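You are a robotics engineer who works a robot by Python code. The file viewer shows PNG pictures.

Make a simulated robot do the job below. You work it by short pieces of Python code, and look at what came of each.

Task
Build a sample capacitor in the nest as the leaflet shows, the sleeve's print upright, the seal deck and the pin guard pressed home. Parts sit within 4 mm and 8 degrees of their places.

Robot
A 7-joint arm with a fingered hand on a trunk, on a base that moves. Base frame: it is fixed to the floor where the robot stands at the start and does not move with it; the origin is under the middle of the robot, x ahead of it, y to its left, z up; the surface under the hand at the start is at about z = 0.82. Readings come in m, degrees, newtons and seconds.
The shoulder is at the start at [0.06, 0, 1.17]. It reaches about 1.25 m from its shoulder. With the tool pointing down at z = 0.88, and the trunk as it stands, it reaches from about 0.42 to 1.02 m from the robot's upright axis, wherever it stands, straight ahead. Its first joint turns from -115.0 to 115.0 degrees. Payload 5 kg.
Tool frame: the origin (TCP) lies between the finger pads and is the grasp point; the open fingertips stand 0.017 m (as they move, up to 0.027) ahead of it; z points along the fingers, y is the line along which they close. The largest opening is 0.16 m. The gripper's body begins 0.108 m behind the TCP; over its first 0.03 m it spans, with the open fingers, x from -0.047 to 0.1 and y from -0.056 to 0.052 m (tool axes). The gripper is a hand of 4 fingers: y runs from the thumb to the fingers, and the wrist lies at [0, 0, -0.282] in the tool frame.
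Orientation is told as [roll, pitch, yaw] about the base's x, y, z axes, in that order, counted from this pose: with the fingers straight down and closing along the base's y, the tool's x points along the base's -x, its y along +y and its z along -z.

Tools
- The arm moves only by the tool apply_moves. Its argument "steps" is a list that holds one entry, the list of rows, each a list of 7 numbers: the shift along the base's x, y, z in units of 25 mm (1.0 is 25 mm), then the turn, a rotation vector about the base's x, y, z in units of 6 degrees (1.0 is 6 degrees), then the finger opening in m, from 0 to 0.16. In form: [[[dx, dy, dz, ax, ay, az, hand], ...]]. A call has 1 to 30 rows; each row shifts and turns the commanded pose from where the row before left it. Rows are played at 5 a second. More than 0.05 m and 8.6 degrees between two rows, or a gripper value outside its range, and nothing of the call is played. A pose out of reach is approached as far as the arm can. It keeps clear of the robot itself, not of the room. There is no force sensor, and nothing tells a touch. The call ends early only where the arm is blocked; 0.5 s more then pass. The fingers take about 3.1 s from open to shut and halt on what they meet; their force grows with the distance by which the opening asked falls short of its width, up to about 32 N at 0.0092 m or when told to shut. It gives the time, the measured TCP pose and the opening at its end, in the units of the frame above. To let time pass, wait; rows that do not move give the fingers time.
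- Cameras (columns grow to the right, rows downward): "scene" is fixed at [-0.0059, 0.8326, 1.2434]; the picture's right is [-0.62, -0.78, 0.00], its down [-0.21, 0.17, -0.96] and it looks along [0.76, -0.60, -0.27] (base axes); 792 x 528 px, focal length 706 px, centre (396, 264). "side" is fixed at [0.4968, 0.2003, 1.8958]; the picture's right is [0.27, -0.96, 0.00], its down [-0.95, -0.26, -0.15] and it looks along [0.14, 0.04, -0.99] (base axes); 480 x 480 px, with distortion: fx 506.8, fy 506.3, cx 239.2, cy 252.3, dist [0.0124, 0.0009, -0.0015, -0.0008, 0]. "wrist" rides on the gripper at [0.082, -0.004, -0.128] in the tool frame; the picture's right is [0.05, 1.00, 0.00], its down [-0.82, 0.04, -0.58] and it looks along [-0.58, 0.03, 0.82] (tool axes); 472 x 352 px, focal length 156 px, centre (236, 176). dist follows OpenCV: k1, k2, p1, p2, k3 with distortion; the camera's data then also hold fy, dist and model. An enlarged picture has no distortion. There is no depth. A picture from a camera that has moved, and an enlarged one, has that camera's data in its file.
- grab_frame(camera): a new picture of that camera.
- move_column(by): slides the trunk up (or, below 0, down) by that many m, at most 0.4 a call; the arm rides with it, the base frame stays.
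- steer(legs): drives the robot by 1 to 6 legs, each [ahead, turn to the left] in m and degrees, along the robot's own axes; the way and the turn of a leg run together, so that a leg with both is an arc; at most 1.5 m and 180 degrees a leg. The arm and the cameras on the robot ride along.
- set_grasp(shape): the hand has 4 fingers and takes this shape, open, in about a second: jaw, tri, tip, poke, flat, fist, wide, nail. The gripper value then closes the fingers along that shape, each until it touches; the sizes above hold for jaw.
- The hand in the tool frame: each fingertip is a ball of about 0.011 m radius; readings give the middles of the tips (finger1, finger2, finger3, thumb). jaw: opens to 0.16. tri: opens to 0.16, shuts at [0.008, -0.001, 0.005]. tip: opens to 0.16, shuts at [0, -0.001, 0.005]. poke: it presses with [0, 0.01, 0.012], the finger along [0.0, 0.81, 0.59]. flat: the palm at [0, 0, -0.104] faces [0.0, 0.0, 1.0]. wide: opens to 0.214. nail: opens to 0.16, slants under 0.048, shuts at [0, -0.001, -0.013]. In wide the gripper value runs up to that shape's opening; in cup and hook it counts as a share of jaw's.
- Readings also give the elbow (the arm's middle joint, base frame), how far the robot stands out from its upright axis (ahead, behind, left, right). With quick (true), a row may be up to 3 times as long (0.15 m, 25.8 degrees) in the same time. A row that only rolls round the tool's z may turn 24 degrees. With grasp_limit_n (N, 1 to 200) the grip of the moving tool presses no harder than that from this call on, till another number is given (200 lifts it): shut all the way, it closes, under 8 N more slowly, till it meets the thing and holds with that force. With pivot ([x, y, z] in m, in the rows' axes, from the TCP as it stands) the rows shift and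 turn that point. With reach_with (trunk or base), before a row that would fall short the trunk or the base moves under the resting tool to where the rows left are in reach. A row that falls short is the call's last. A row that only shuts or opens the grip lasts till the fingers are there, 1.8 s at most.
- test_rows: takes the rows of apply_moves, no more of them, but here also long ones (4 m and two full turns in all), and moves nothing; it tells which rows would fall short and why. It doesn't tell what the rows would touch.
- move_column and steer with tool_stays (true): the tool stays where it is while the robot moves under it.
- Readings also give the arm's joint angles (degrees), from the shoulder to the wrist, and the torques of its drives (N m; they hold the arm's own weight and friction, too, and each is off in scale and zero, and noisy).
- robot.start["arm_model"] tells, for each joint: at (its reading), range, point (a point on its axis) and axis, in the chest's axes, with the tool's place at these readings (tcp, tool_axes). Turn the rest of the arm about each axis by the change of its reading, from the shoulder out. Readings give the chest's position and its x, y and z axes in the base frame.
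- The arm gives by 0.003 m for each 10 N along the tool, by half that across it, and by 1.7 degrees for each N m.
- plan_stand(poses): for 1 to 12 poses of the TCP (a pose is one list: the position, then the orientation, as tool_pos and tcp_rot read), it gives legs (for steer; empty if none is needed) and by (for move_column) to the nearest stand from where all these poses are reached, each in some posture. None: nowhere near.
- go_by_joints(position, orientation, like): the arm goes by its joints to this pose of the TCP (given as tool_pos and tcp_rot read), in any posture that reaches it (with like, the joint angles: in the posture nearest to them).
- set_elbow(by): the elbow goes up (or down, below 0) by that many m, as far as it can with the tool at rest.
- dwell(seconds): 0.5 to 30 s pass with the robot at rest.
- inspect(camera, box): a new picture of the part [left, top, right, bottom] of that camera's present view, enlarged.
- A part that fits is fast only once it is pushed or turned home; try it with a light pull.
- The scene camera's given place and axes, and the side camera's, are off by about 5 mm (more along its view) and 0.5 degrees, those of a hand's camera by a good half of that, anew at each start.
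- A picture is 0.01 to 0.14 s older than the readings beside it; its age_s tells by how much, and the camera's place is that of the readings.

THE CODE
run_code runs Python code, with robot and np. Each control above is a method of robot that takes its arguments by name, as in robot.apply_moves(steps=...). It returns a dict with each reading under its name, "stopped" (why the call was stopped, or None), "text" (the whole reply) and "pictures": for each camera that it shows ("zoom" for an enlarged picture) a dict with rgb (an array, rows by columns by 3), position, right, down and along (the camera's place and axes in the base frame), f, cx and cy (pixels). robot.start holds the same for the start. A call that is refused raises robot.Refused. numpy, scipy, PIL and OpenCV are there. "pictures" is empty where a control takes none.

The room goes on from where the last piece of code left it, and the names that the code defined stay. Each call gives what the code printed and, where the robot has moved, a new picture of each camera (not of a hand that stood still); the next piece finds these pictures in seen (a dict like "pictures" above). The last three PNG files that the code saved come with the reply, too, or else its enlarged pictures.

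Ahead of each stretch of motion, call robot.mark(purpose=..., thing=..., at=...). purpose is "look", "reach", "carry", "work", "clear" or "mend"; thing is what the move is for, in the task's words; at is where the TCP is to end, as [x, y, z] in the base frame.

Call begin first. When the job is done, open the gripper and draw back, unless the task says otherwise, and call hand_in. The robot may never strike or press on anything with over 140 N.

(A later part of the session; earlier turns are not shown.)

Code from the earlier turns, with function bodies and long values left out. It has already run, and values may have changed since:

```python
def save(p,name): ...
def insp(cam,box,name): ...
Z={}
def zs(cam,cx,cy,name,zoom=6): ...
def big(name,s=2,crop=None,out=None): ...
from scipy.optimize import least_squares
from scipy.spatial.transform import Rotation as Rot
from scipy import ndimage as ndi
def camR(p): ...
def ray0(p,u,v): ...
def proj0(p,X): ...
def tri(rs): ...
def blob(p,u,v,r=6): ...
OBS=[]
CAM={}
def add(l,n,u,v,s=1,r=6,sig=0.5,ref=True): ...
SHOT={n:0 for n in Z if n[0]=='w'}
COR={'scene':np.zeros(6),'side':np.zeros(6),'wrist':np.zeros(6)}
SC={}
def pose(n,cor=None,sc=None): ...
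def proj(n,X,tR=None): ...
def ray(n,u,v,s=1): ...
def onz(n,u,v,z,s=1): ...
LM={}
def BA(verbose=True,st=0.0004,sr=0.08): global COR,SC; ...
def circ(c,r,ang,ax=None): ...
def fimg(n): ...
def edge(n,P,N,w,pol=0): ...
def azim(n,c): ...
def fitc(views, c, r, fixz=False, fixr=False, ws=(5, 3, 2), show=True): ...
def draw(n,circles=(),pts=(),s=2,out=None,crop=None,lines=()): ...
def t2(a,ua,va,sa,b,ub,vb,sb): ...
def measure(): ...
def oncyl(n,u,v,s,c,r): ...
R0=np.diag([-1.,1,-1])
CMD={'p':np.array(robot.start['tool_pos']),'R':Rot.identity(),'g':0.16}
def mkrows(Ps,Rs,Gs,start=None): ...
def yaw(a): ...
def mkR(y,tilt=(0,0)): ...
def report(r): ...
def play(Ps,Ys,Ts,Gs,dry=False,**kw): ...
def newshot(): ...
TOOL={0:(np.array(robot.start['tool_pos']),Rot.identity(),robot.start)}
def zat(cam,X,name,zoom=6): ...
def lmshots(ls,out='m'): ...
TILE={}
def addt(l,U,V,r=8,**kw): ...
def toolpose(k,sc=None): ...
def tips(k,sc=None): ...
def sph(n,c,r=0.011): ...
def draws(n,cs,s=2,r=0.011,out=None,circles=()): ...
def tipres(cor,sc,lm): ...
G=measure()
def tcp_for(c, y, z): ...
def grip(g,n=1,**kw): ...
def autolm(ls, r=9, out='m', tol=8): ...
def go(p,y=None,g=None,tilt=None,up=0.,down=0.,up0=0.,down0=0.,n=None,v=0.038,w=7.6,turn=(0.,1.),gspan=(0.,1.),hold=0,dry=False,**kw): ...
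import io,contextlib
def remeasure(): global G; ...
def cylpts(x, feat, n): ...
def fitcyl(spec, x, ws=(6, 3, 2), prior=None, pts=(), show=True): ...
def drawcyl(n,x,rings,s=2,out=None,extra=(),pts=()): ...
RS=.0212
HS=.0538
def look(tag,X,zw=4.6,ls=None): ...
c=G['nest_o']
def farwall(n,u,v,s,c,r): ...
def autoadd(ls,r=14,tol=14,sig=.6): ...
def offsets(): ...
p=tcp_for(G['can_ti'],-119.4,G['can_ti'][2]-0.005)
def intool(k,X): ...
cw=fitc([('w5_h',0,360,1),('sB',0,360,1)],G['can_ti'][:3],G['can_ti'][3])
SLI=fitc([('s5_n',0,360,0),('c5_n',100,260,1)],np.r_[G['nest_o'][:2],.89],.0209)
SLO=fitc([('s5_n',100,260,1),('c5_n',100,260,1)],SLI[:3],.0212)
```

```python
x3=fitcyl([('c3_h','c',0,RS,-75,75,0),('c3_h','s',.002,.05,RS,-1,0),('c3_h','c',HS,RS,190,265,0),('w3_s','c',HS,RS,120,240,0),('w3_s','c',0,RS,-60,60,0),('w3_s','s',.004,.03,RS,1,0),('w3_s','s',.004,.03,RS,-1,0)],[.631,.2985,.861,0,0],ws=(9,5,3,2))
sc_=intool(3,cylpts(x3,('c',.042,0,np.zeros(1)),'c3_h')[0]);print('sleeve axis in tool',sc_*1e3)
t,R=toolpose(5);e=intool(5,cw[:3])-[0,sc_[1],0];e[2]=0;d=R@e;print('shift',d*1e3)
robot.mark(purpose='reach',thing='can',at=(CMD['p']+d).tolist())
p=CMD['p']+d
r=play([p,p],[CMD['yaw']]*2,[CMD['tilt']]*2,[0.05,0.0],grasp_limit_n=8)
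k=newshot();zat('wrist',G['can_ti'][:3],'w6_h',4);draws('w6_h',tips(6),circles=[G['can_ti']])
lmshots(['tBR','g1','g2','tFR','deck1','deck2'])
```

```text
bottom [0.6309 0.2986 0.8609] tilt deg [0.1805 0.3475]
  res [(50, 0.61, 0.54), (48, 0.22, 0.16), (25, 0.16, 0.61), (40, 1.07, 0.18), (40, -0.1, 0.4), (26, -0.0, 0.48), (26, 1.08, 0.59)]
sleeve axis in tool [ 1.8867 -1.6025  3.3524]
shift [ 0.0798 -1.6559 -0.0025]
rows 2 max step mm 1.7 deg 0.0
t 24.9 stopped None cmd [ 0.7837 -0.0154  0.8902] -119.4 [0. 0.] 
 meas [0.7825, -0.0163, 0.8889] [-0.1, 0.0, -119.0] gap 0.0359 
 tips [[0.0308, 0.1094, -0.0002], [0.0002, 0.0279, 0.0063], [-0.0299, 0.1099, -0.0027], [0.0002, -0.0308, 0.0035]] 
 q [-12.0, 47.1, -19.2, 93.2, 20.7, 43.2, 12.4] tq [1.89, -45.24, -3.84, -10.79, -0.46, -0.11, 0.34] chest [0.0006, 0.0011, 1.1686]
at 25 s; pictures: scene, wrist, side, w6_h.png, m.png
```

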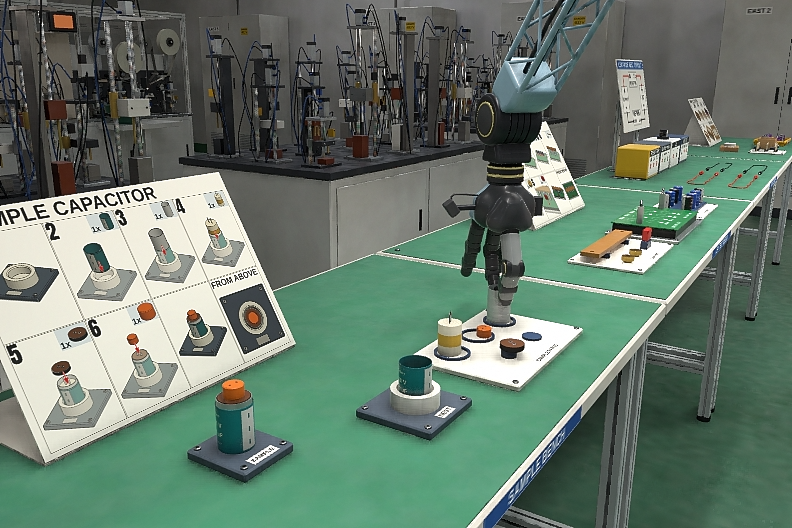

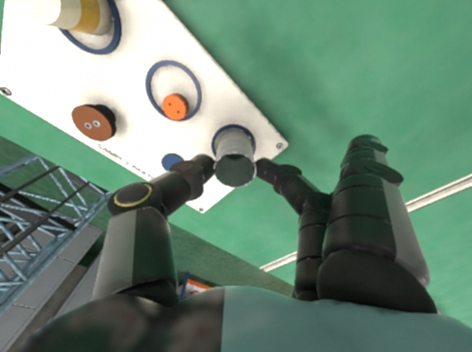

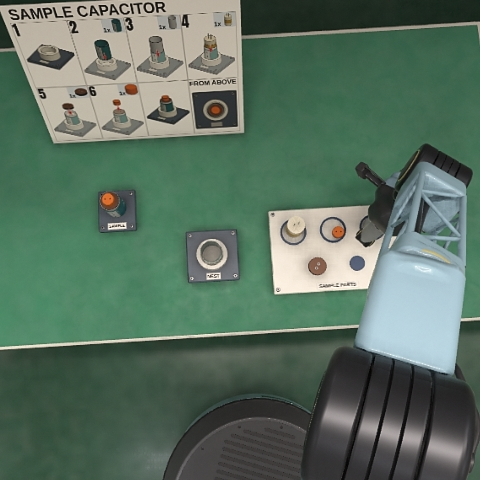

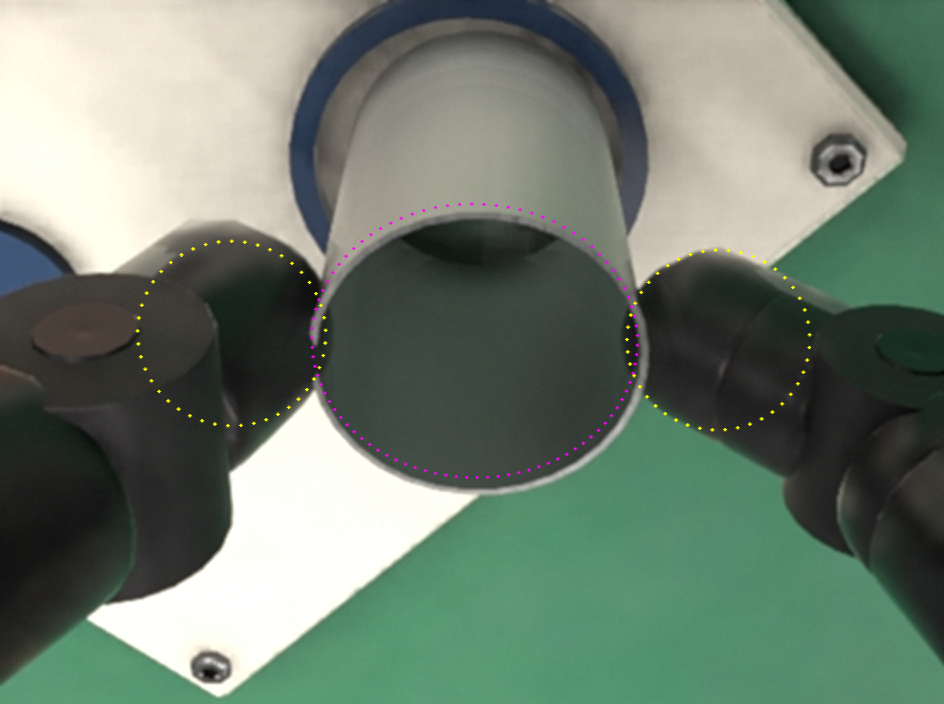

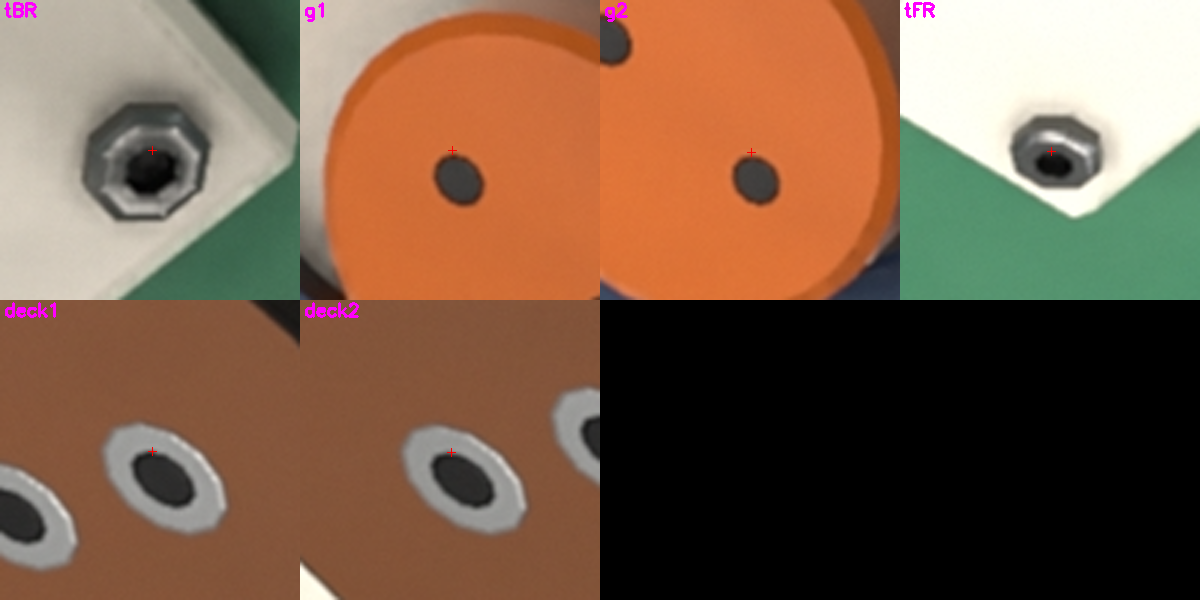

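```python
addt('tBR',151,172,ref=False,sig=.7);addt('g1',459,180,13);addt('g2',756,180,13);addt('tFR',1054,165,ref=False,sig=.7);addt('deck1',164,479,16);addt('deck2',463,480,16)
BA(verbose=False,st=0.001);remeasure();offsets()
cw=fitc([('w6_h',-60,60,1),('w6_h',120,240,1)],G['can_ti'][:3],G['can_ti'][3],fixz=True);ci=intool(6,cw[:3]);print('can top in tool',ci*1e3)
SLO=fitc([('s5_n',100,260,1),('c5_n',100,260,1)],SLO[:3],.0212)
def cmd_for(Xworld,Xtool,y,off,tilt=(0,0)):
    R=mkR(y,tilt).as_matrix()@R0;return np.asarray(Xworld)-R@np.asarray(Xtool)+off
HC=.060;RC=.0199
pn=cmd_for(SLO[:3]+[0,0,HC+.004],ci,-119.4,np.array([.0006,.0019,.0002]));print(pn)
robot.mark(purpose='carry',thing='can',at=(pn-[0,0,.049]).tolist())
r=go(pn,up0=0.03,up=0.085,down=0.035,down0=0.006,v=0.033)
k=newshot();lmshots(['nFL','nBL','nBR','tFL','tBL','tFR'])
zat('wrist',SLO[:3]+[0,0,.028],'w7_s',4.6);big('w7_s');zat('scene',SLO[:3]+[0,0,.02],'c7_s');draw('c7_s',s=1.5)
```

```text
0 real-cmd mm [-0.5432 -0.6031  0.0986] real-read [-0.5432 -0.6031  0.0986] rot err [ 0.0003 -0.003   0.0099]
1 real-cmd mm [-1.7199 -2.0767  0.0468] real-read [-0.6199 -1.1767  0.7468] rot err [ 0.1352  0.0264 -0.2262]
2 real-cmd mm [-1.2187 -0.7419 -0.4416] real-read [-0.6801  0.5407  1.7584] rot err [ 0.1011 -0.0107 -0.2214]
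3 real-cmd mm [-0.7634 -2.1614 -0.2548] real-read [ 1.7103 -1.0137  1.7452] rot err [0.0666 0.0027 0.1457]
4 real-cmd mm [-0.4815 -1.9503  2.402 ] real-read [ 1.9422 -1.2526  0.702 ] rot err [ 0.189  -0.0757  0.2098]
5 real-cmd mm [-1.0316 -0.8652  0.1866] real-read [-0.7371 -1.2455  2.1958] rot err [0.0774 0.1119 0.2052]
6 real-cmd mm [-0.906  -0.8855 -0.5335] real-read [ 0.2683 -0.0216  0.7732] rot err [0.0925 0.0482 0.2118]
c [ 0.7815 -0.0158  0.8901] dia 38.16 med res 0.33 82
can top in tool [-0.124  -1.3863 -0.3809]
c [0.6296 0.2968 0.8896] dia 42.36 med res 0.17 110
[0.6315 0.2981 0.9534]
rows 18 max step mm 31.7 deg 0.0
t 28.8 stopped None cmd [0.6315 0.2981 0.9534] -119.4 [0. 0.] 
 meas [0.6296, 0.2985, 0.9528] [-0.1, 0.0, -119.0] gap 0.0358 
 tips [[0.0299, 0.0985, 0.003], [0.0002, 0.0279, 0.0063], [-0.0301, 0.0947, 0.0035], [0.0002, -0.0308, 0.0035]] 
 q [-42.9, 35.6, -20.0, 106.0, 17.6, 41.5, 42.2] tq [2.47, -38.2, -2.69, -10.77, -0.41, -0.16, 0.27] chest [-0.0009, 0.0005, 1.1694]
at 29 s; pictures: scene, wrist, side, m.png, w7_s.png, c7_s.png
```

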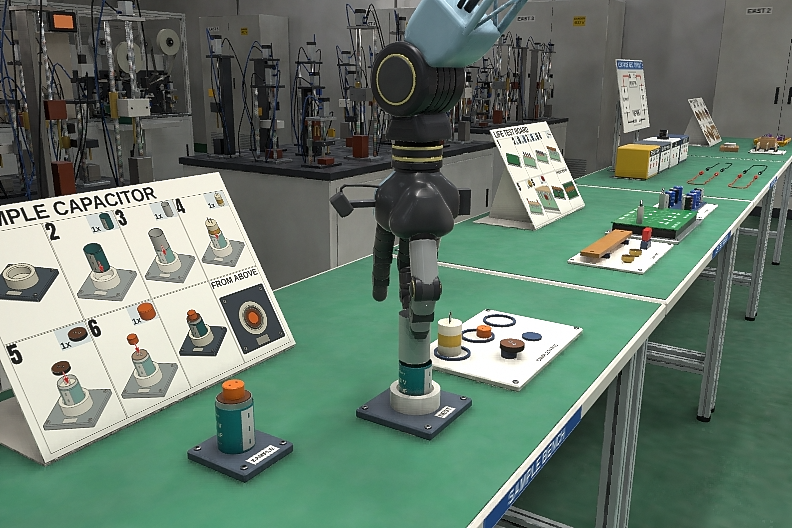

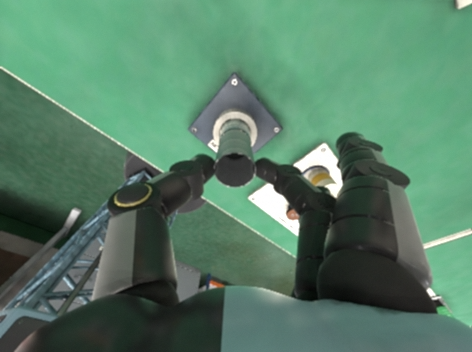

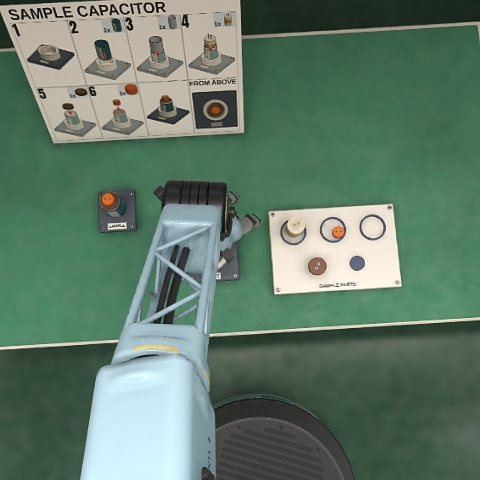

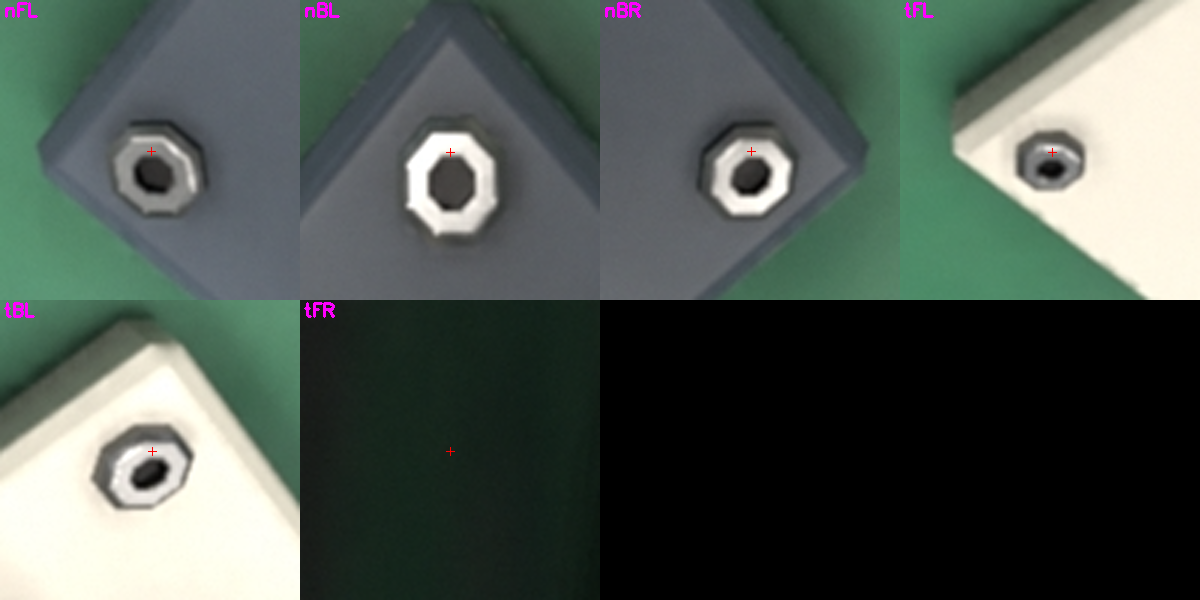

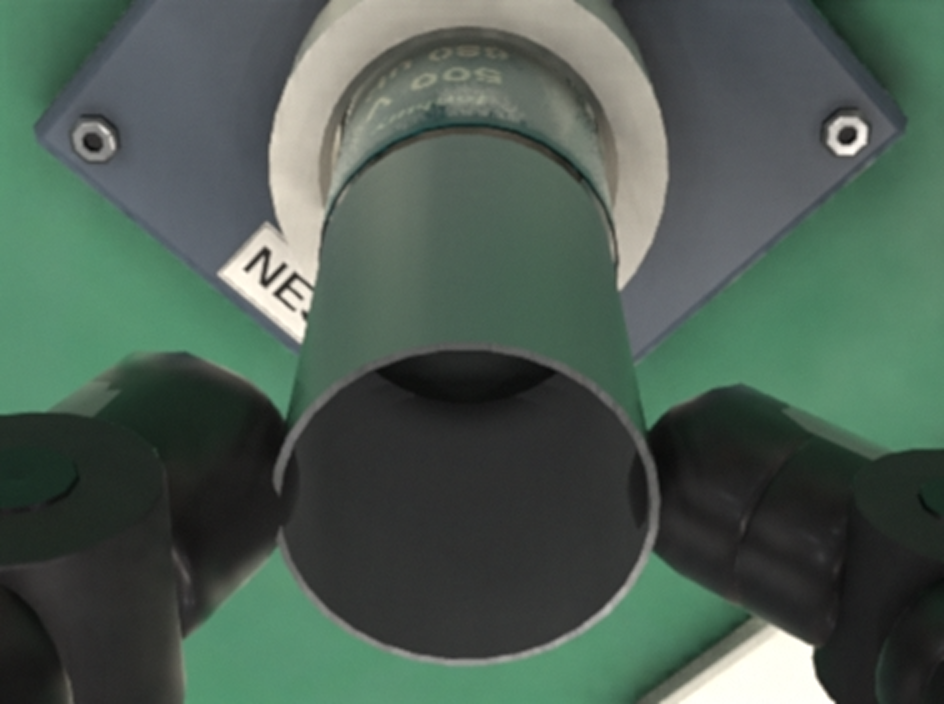

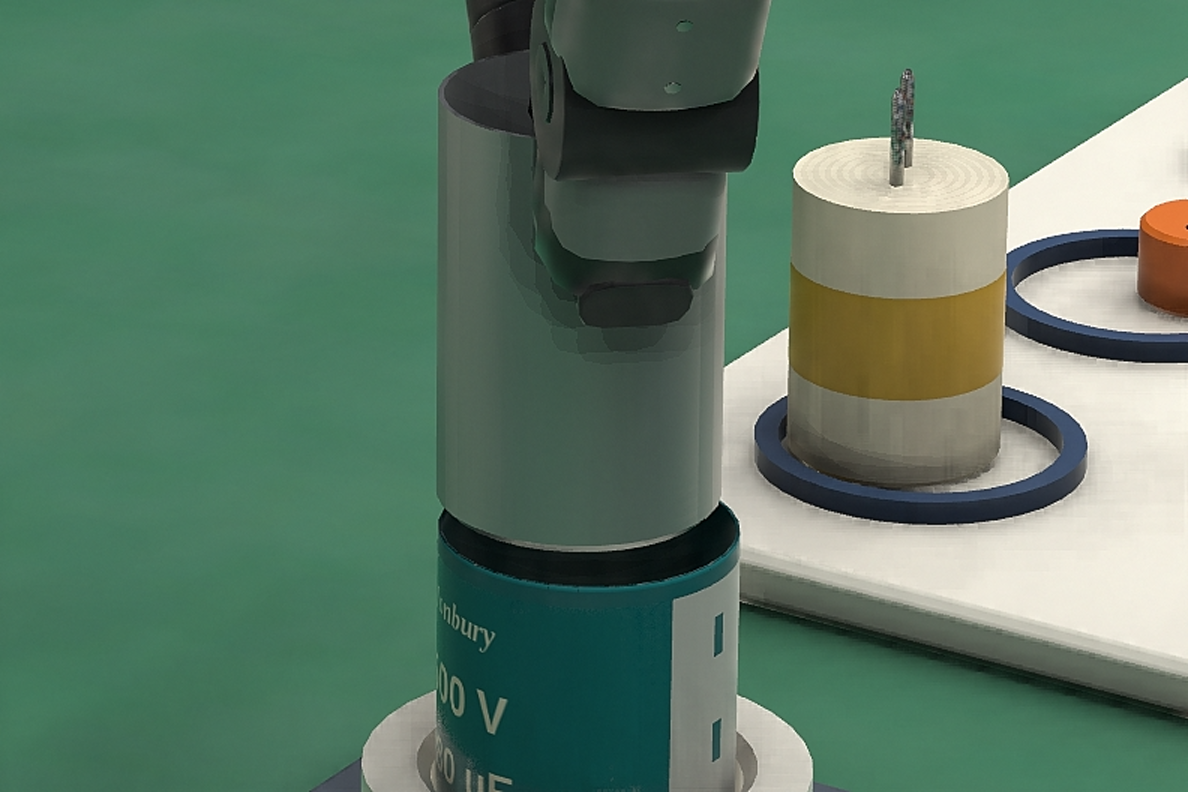

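```python
addt('nFL',153,175,10);addt('nBL',451,182,13);addt('nBR',752,176,10);addt('tFL',1050,169,ref=False,sig=.7);addt('tBL',150,473,ref=False,sig=.7)
BA(verbose=False,st=0.001);remeasure();offsets()
SLO=fitc([('s5_n',100,260,1),('c5_n',100,260,1)],SLO[:3],.0212)
x=fitcyl([('c7_s','s',.004,.055,RC,-1,0),('c7_s','s',.003,.02,RC,1,0),('c7_s','c',HC,RC,215,300,0),('w7_s','c',HC,.0191,-60,60,1),('w7_s','c',HC,.0191,120,240,1),('w7_s','s',.008,.05,RC,1,0),('w7_s','s',.008,.05,RC,-1,0),('w7_s','c',.0016,RC,-50,50,-1)],np.r_[SLO[:2]+.0005,SLO[2]+.004,0,0],ws=(7,4,3,2))
drawcyl('c7_s',x,[(0,RC-.0016),(.0016,RC),(HC,RC)],1.5,extra=[SLO]);drawcyl('w7_s',x,[(0.0016,RC),(HC,.0191)],2,extra=[SLO])
print('offset mm',(x[:3]-SLO[:3])*1e3,'top',(cylpts(x,('c',HC,0,np.zeros(1)),'c7_s')[0]-SLO[:3])*1e3)
```

```text
0 real-cmd mm [-0.581  -0.8697  0.1555] real-read [-0.581  -0.8697  0.1555] rot err [-0.0016 -0.0083  0.008 ]
1 real-cmd mm [-1.7673 -2.1548  0.1408] real-read [-0.6673 -1.2548  0.8408] rot err [ 0.1348  0.0258 -0.2283]
2 real-cmd mm [-1.2701 -0.8187 -0.3361] real-read [-0.7316  0.4639  1.8639] rot err [ 0.1003 -0.0108 -0.2234]
3 real-cmd mm [-0.8833 -2.4421 -0.1318] real-read [ 1.5904 -1.2944  1.8682] rot err [0.0722 0.0067 0.1391]
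4 real-cmd mm [-0.5928 -2.1995  2.5814] real-read [ 1.8308 -1.5018  0.8814] rot err [ 0.1829 -0.074   0.2077]
5 real-cmd mm [-1.1531 -1.0396  0.2974] real-read [-0.8587 -1.4199  2.3065] rot err [0.0768 0.1158 0.2026]
6 real-cmd mm [-1.0284 -1.0579 -0.4225] real-read [ 0.1459 -0.194   0.8841] rot err [0.0906 0.0516 0.2098]
7 real-cmd mm [ 0.0634 -0.8624  0.054 ] real-read [ 1.9604 -1.237   0.6664] rot err [-0.0179  0.039   0.1909]
c [0.6295 0.2966 0.8897] dia 42.35 med res 0.17 110
bottom [0.6301 0.2983 0.8941] tilt deg [0.1873 0.2949]
  res [(51, -0.01, 0.09), (17, -0.12, 0.07), (29, -0.18, 0.31), (40, 0.22, 0.13), (40, 0.26, 0.08), (42, 0.11, 0.18), (42, 0.09, 0.14), (34, -0.05, 0.13)]
offset mm [0.5783 1.7177 4.363 ] top [ 0.8871  1.5216 64.3619]
at 29 s; pictures: c7_s.png, w7_s.png
```

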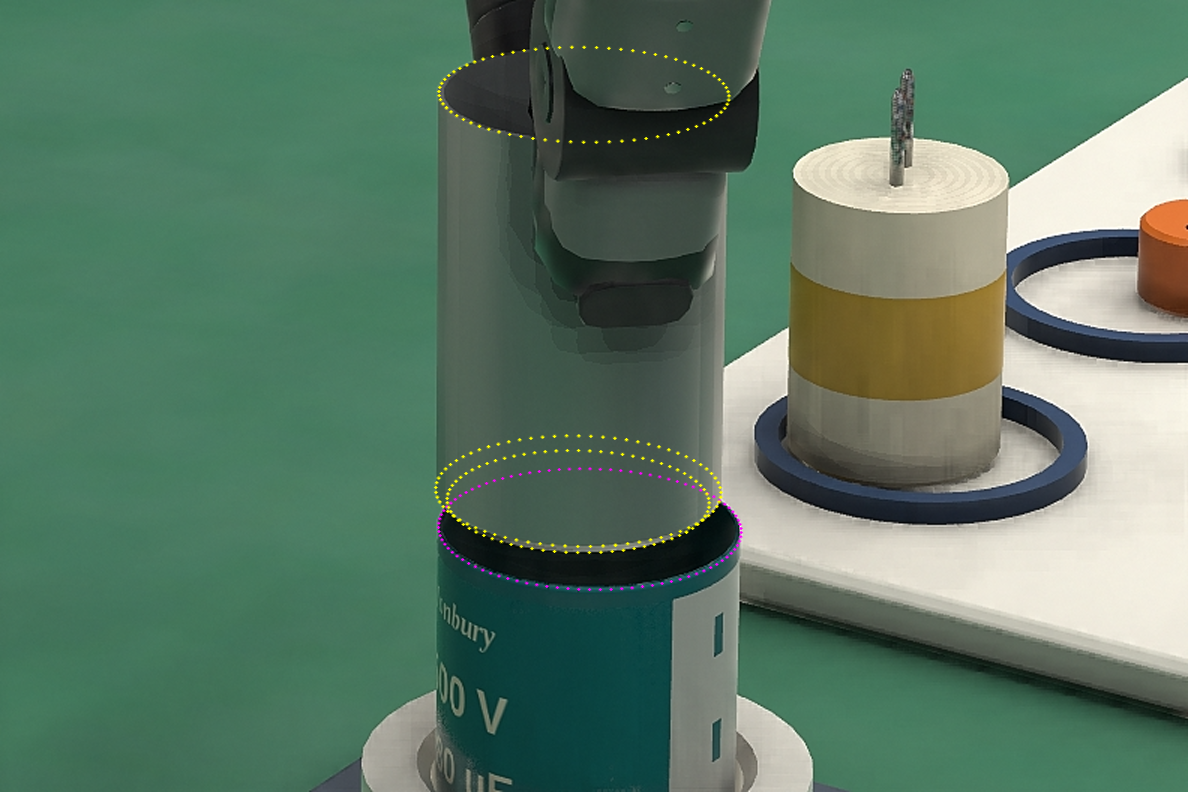

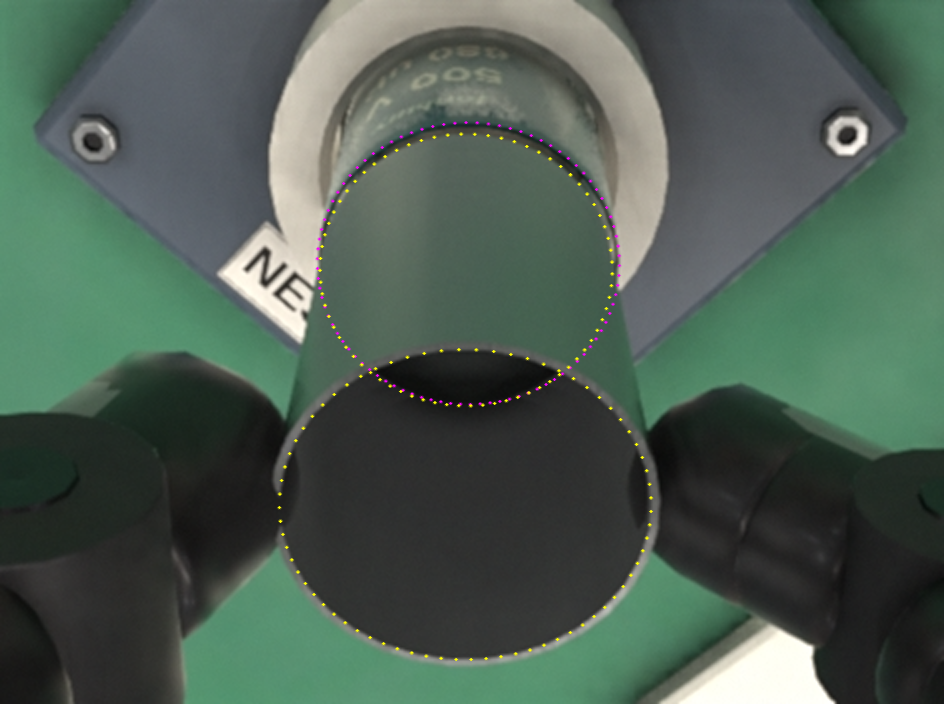

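```python
p0=CMD['p'].copy();d=np.array([-.0006,-.0017,0])
r=play([p0+d*.7+[0,0,-.001],p0+d+[0,0,-.0025],p0+d+[0,0,-.0033]],[CMD['yaw']]*3,[CMD['tilt']]*3,[0.]*3)
def nestshot(X,zw=4.6,ls=('nFL','nBL','nBR'),tol=22):
    k=newshot();lmshots(list(ls))
    for l in ls:
        n=TILE[l][0];u,v=proj(n,LM[l])[0]
        g=np.asarray(Z[n]['rgb']).astype(float).mean(2)
        sc=np.linalg.norm(proj(n,LM[l]+[.0019,0,0])[0]-[u,v]);sc=max(sc,np.linalg.norm(proj(n,LM[l]+[0,.0019,0])[0]-[u,v]))
        # template: dark disc inside a brighter ring
        a=ndi.gaussian_filter(np.log(g+10),sc*.45)-ndi.gaussian_filter(np.log(g+10),sc*1.2)
        yy,xx=np.mgrid[:g.shape[0],:g.shape[1]];m=np.hypot(xx-u,yy-v)<tol
        i=np.argmin(np.where(m,a,1e9));u0,v0=xx.flat[i]+.5,yy.flat[i]+.5
        X0=onz(n,u0,v0,LM[l][2])
        with contextlib.redirect_stdout(io.StringIO()): c=fitc([(n,0,360,1)],X0,.0018,fixz=True,ws=(4,3,2))
        u1,v1=proj(n,c[:3])[0];print(l,'shift',round(u1-u,1),round(v1-v,1),'dia',round(c[3]*2e3,2))
        OBS.append((l,n,u1,v1,.6))
    solve_shot(k)
    zat('wrist',X,'w%d_s'%k,zw);return k
def solve_shot(k):
    os_=[o for o in OBS if CAM[o[1]]=='wrist' and SHOT[o[1]]==k]
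    def res(s):
        sc={k:s};return np.r_[np.concatenate([(proj(o[1],LM[o[0]],pose(o[1],COR,sc))[0]-o[2:4])/o[4] for o in os_]),s/np.array([.002]*3+[.08*np.pi/180]*3)]
    s=least_squares(res,np.zeros(6),x_scale=1e-3,loss='soft_l1',f_scale=2);SC[k]=s.x
    t,R=toolpose(k);print('shot',k,'res',np.round(s.fun[:-6],1),'real-cmd',(t-TOOL[k][0])*1e3)
k=nestshot(SLO[:3]+[0,0,.028]);zat('scene',SLO[:3]+[0,0,.02],'c8_s')
def canfit(k,x0,hs=.003):
    c,w='c%d_s'%k,'w%d_s'%k
    return fitcyl([(c,'s',hs+.001,.055,RC,-1,0),(c,'s',hs,.02,RC,1,0),(c,'c',HC,RC,215,300,0),(w,'c',HC,.0191,-60,60,1),(w,'c',HC,.0191,120,240,1),(w,'s',.010,.05,RC,1,0),(w,'s',.010,.05,RC,-1,0)],x0,ws=(6,4,3,2))
x=canfit(8,np.r_[SLO[:2],SLO[2]+.001,0,0],.004)
drawcyl('c8_s',x,[(HC,RC)],1.5);big('w8_s')
print('offset mm',(x[:3]-SLO[:3])*1e3,'top',(cylpts(x,('c',HC,0,np.zeros(1)),'c8_s')[0]-SLO[:3])*1e3)
```

```text
rows 3 max step mm 1.6 deg 0.0
t 29.7 stopped None cmd [0.6309 0.2964 0.9501] -119.4 [0. 0.] 
 meas [0.6302, 0.2955, 0.9498] [-0.1, 0.0, -119.0] gap 0.0358 
 tips [[0.0299, 0.0985, 0.003], [0.0002, 0.0279, 0.0063], [-0.0301, 0.0947, 0.0035], [0.0002, -0.0308, 0.0035]] 
 q [-42.7, 35.7, -19.9, 106.4, 17.7, 40.9, 41.9] tq [2.48, -38.68, -2.63, -10.31, -0.4, -0.13, 0.29] chest [-0.0009, 0.0005, 1.1694]
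nFL shift -0.3 8.0 dia 3.55
nBL shift -1.4 10.6 dia 3.58
nBR shift -1.7 7.9 dia 3.54
shot 8 res [ 0.1  0.   0.1 -0.2 -0.2  0.1] real-cmd [-0.188  -1.3538 -0.3387]
bottom [0.6292 0.2962 0.8904] tilt deg [0.2537 0.3027]
  res [(50, -0.04, 0.16), (16, -0.1, 0.05), (29, -0.16, 0.53), (40, 0.26, 0.13), (40, 0.25, 0.1), (40, 0.01, 0.45), (40, -0.03, 0.17)]
offset mm [-0.2766 -0.4109  0.662 ] top [ 0.0403 -0.6766 60.6605]
at 30 s; pictures: scene, wrist, side, m.png, c8_s.png, w8_s.png
```

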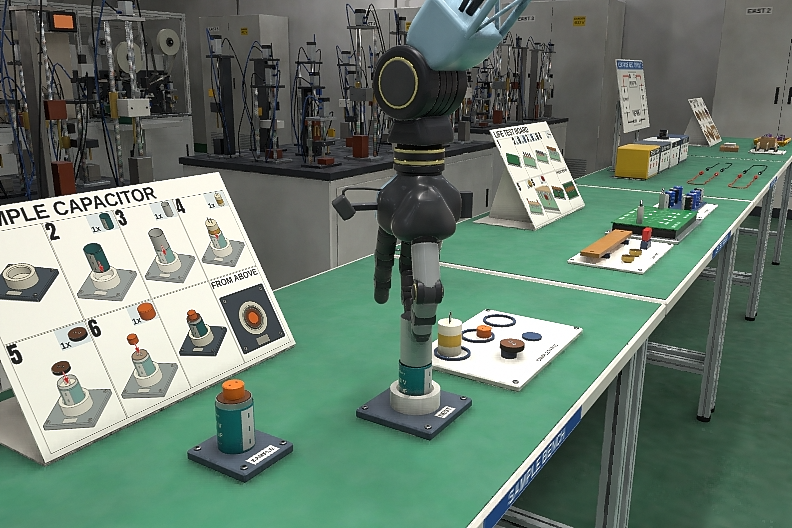

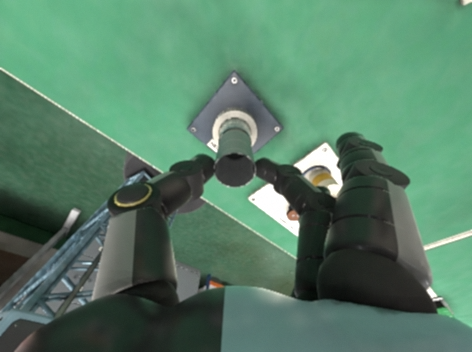

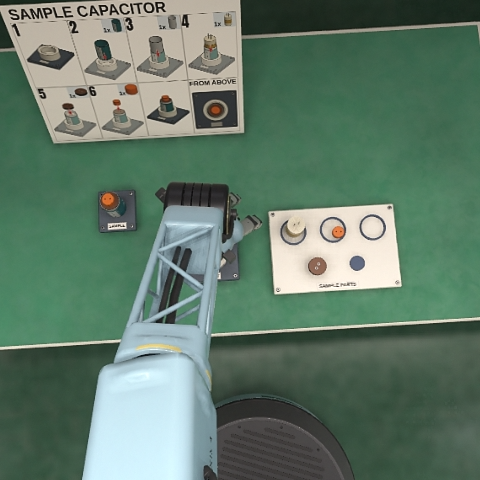

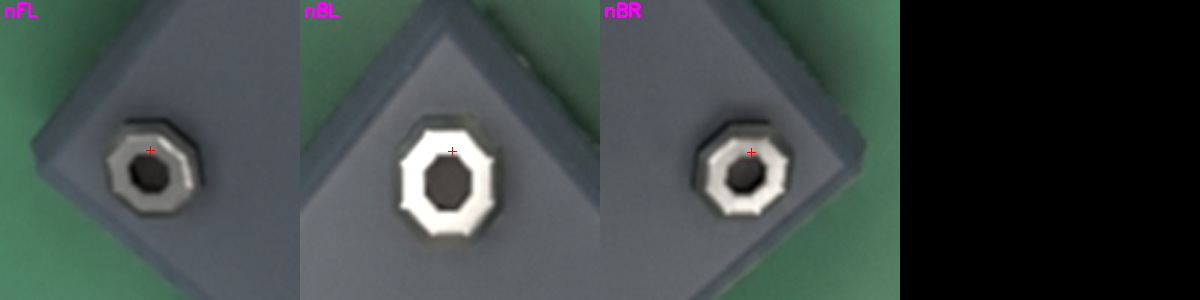

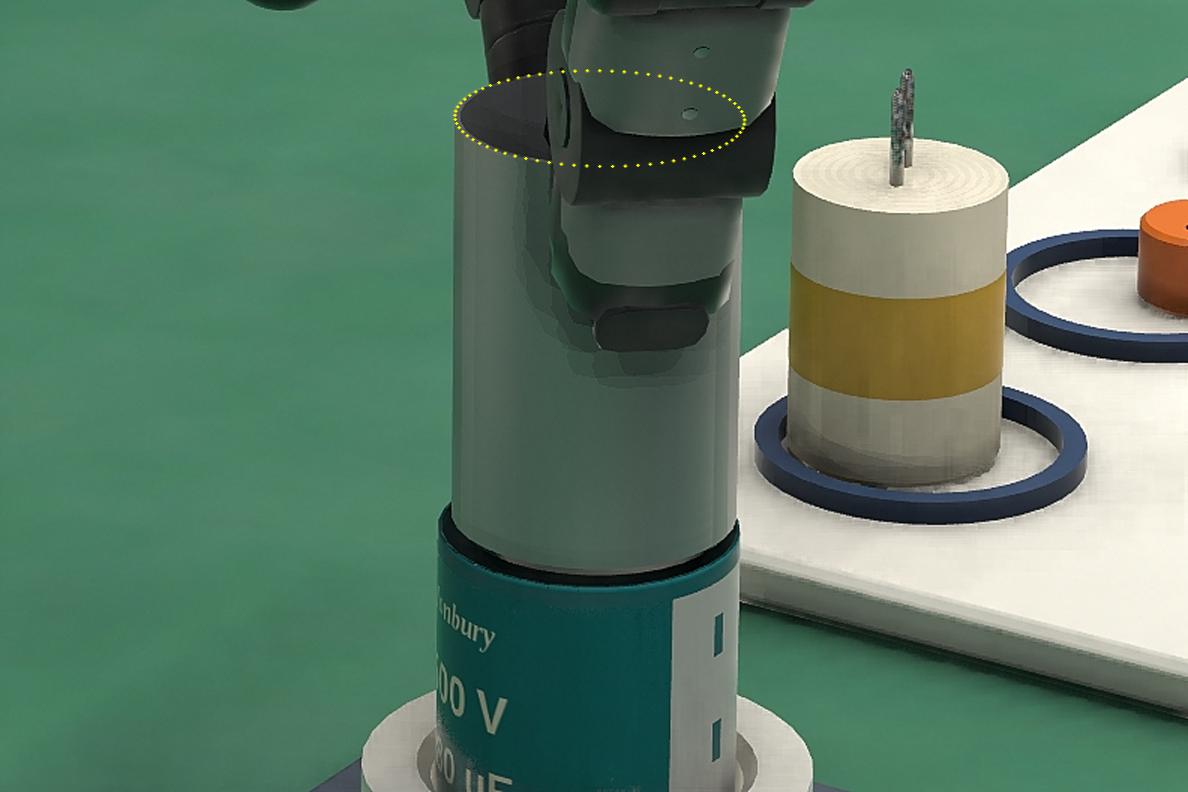

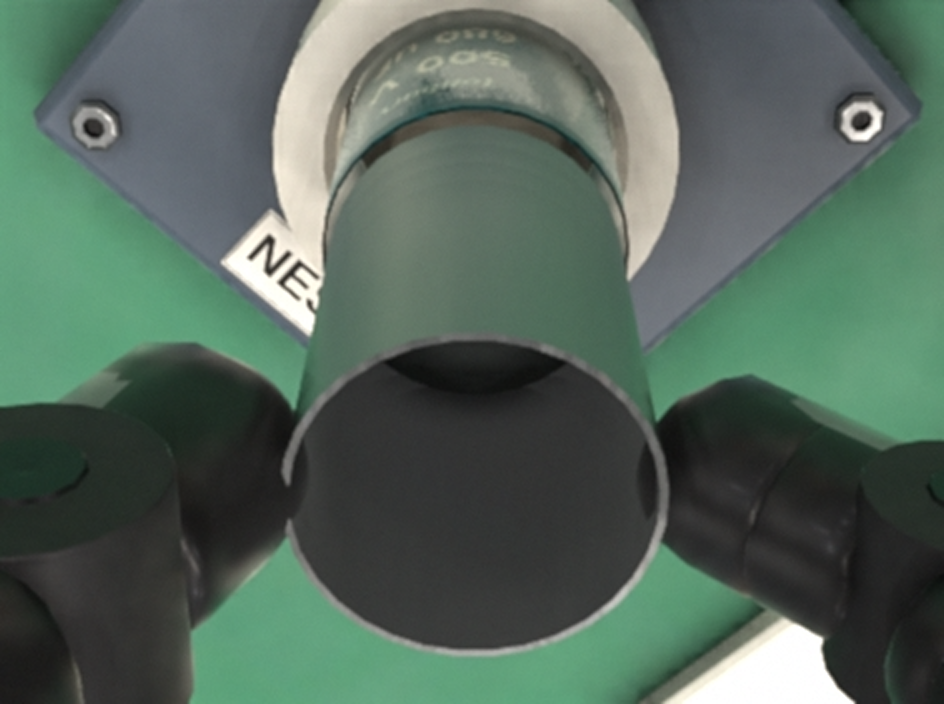

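```python
p0=CMD['p'].copy();d=np.array([.00015,.0003,0])
dz=[.0012,.003,.0055,.009,.014,.020,.027,.034,.040,.044,.0455]
robot.mark(purpose='carry',thing='can',at=(p0+d-[0,0,dz[-1]]).tolist())
r=play([p0+d-[0,0,z] for z in dz],[CMD['yaw']]*len(dz),[CMD['tilt']]*len(dz),[0.]*len(dz))
k=nestshot(SLO[:3]+[0,0,.005]);zat('scene',SLO[:3]+[0,0,-.01],'c9_s');draw('c9_s',[SLO],s=1.5);big('w9_s')
```

```text
rows 11 max step mm 7.0 deg 0.0
t 32.2 stopped None cmd [0.631  0.2967 0.9046] -119.4 [0. 0.] 
 meas [0.6306, 0.2964, 0.9041] [-0.1, 0.0, -119.0] gap 0.0358 
 tips [[0.0299, 0.0985, 0.003], [0.0002, 0.0279, 0.0063], [-0.0301, 0.0947, 0.0035], [0.0002, -0.0308, 0.0035]] 
 q [-41.2, 39.3, -18.0, 106.8, 19.3, 36.8, 40.6] tq [2.27, -39.3, -2.76, -9.93, -0.43, -0.21, 0.34] chest [-0.001, 0.0005, 1.1694]
nFL shift -3.9 7.8 dia 3.61
nBL shift -4.3 8.1 dia 3.69
nBR shift -2.1 7.1 dia 3.56
shot 9 res [ 0.  -0.2  0.3 -0.1 -0.3  0.3] real-cmd [-0.4801 -2.2953 -0.1113]
at 32 s; pictures: scene, wrist, side, m.png, c9_s.png, w9_s.png
```

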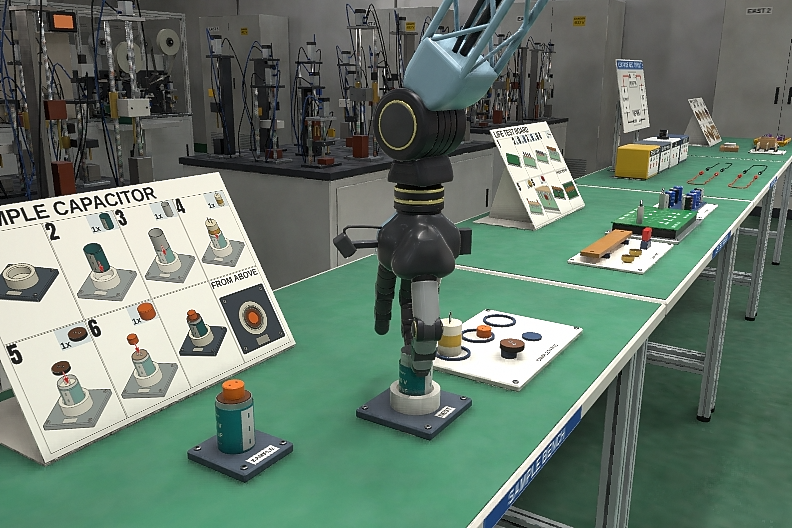

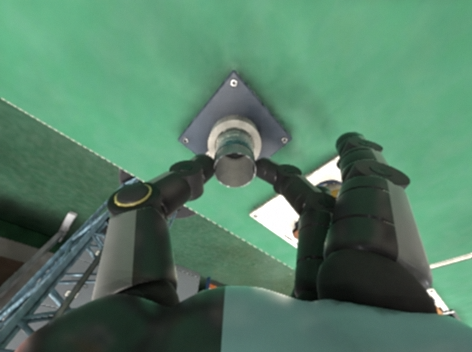

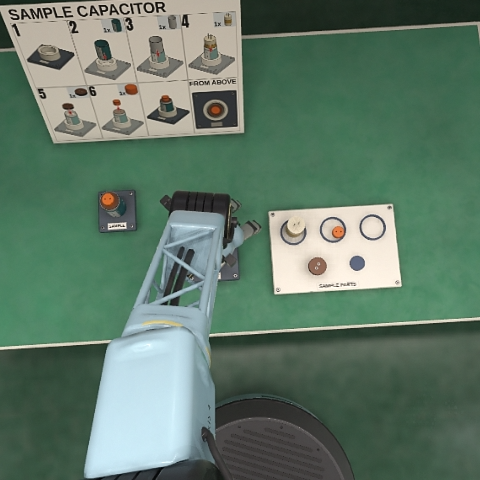

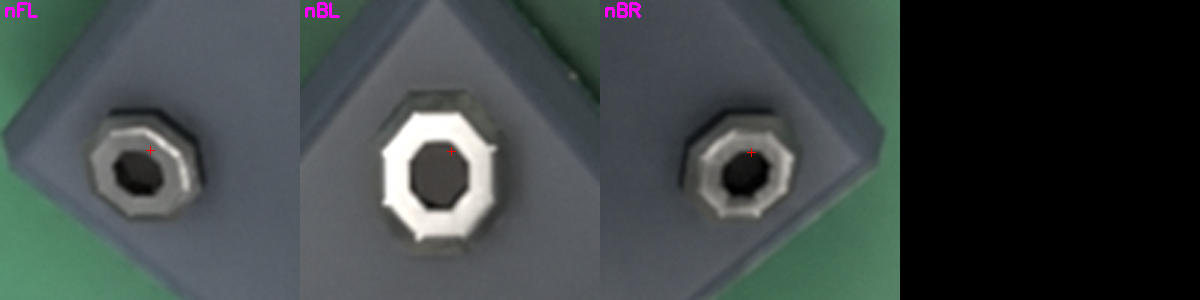

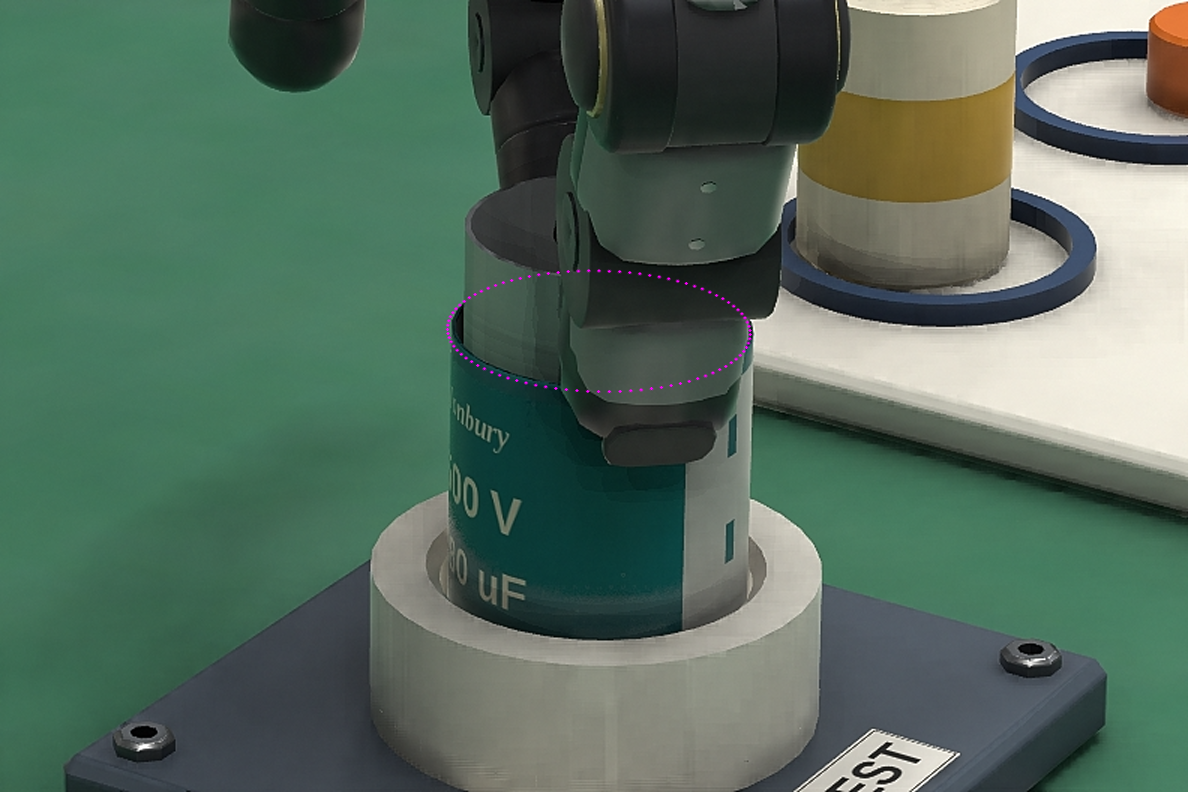

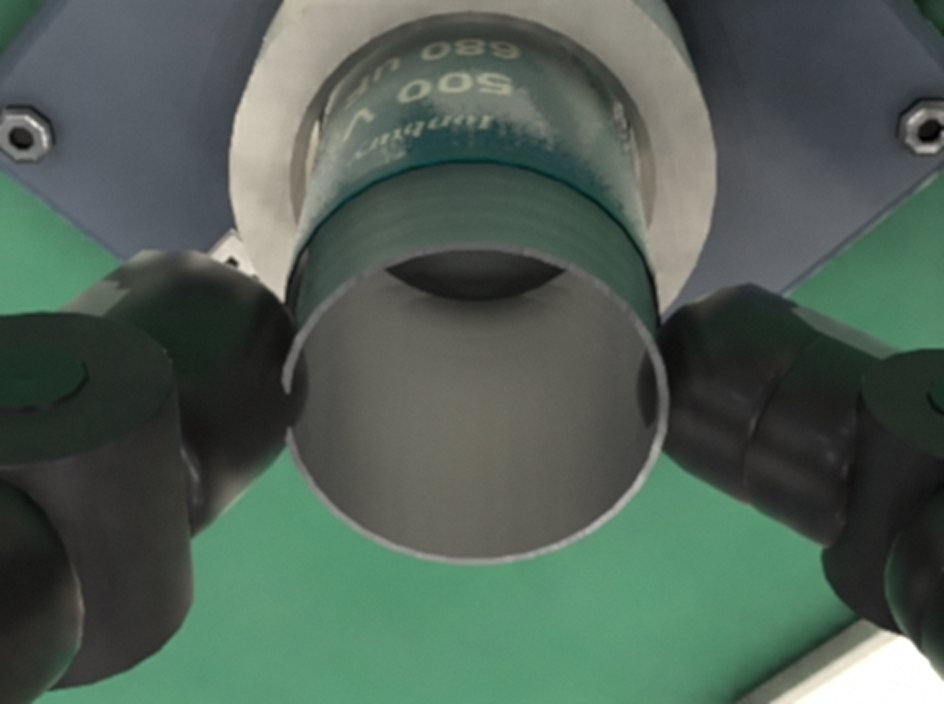

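```python
robot.mark(purpose='clear',thing='can',at=(CMD['p']+[0,0,.025]).tolist())
r=grip(0.052)
w=G['w_t'];print(w)
p=cmd_for(w[:3],[0,-.0014,0],-101,np.array([.0010,.0014,.0002]))
robot.mark(purpose='reach',thing='winding',at=p.tolist())
r=go(p,y=-101,up0=0.02,up=0.025,down=0.025,down0=0.036,v=0.03,turn=(0.15,0.75))
k=newshot();lmshots(['tBL','g1','g2','deck1','deck2','tFL','nBR','nFR'])
zat('wrist',w[:3],'w10_h',4.6);draws('w10_h',tips(10),circles=[w])
zat('scene',[.63,.2973,.872],'c10_n');zat('side',[.63,.2973,.88],'s10_n');big('s10_n')
```

```text
rows 1 max step mm 0.0 deg 0.0
t 33.9 stopped None cmd [0.631  0.2967 0.9046] -119.4 [0. 0.] 
 meas [0.6309, 0.2967, 0.9041] [-0.1, 0.0, -119.0] gap 0.0512 
 tips [[0.0308, 0.1247, -0.0148], [-0.0006, 0.0369, 0.0068], [-0.0303, 0.1206, -0.0118], [0.0, -0.0383, 0.0045]] 
 q [-41.2, 39.3, -18.0, 106.8, 19.3, 36.8, 40.6] tq [2.13, -39.87, -2.91, -9.75, -0.48, -0.09, 0.34] chest [-0.0009, 0.0006, 1.1694]
[0.7298 0.1449 0.8791 0.018 ]
rows 12 max step mm 28.2 deg 3.0
t 36.7 stopped None cmd [0.7322 0.146  0.8793] -101.0 [0. 0.] 
 meas [0.7327, 0.1448, 0.8787] [0.2, -0.2, -101.1] gap 0.0514 
 tips [[0.0308, 0.1247, -0.0148], [-0.0006, 0.0369, 0.0068], [-0.0299, 0.1258, -0.0149], [0.0, -0.0383, 0.0045]] 
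 q [-22.4, 44.4, -13.9, 99.4, 15.4, 38.1, 11.2] tq [2.3, -44.34, -2.29, -9.92, -0.46, -0.16, 0.35] chest [-0.0008, 0.0006, 1.1693]
at 37 s; pictures: scene, wrist, side, m.png, w10_h.png, s10_n.png
```

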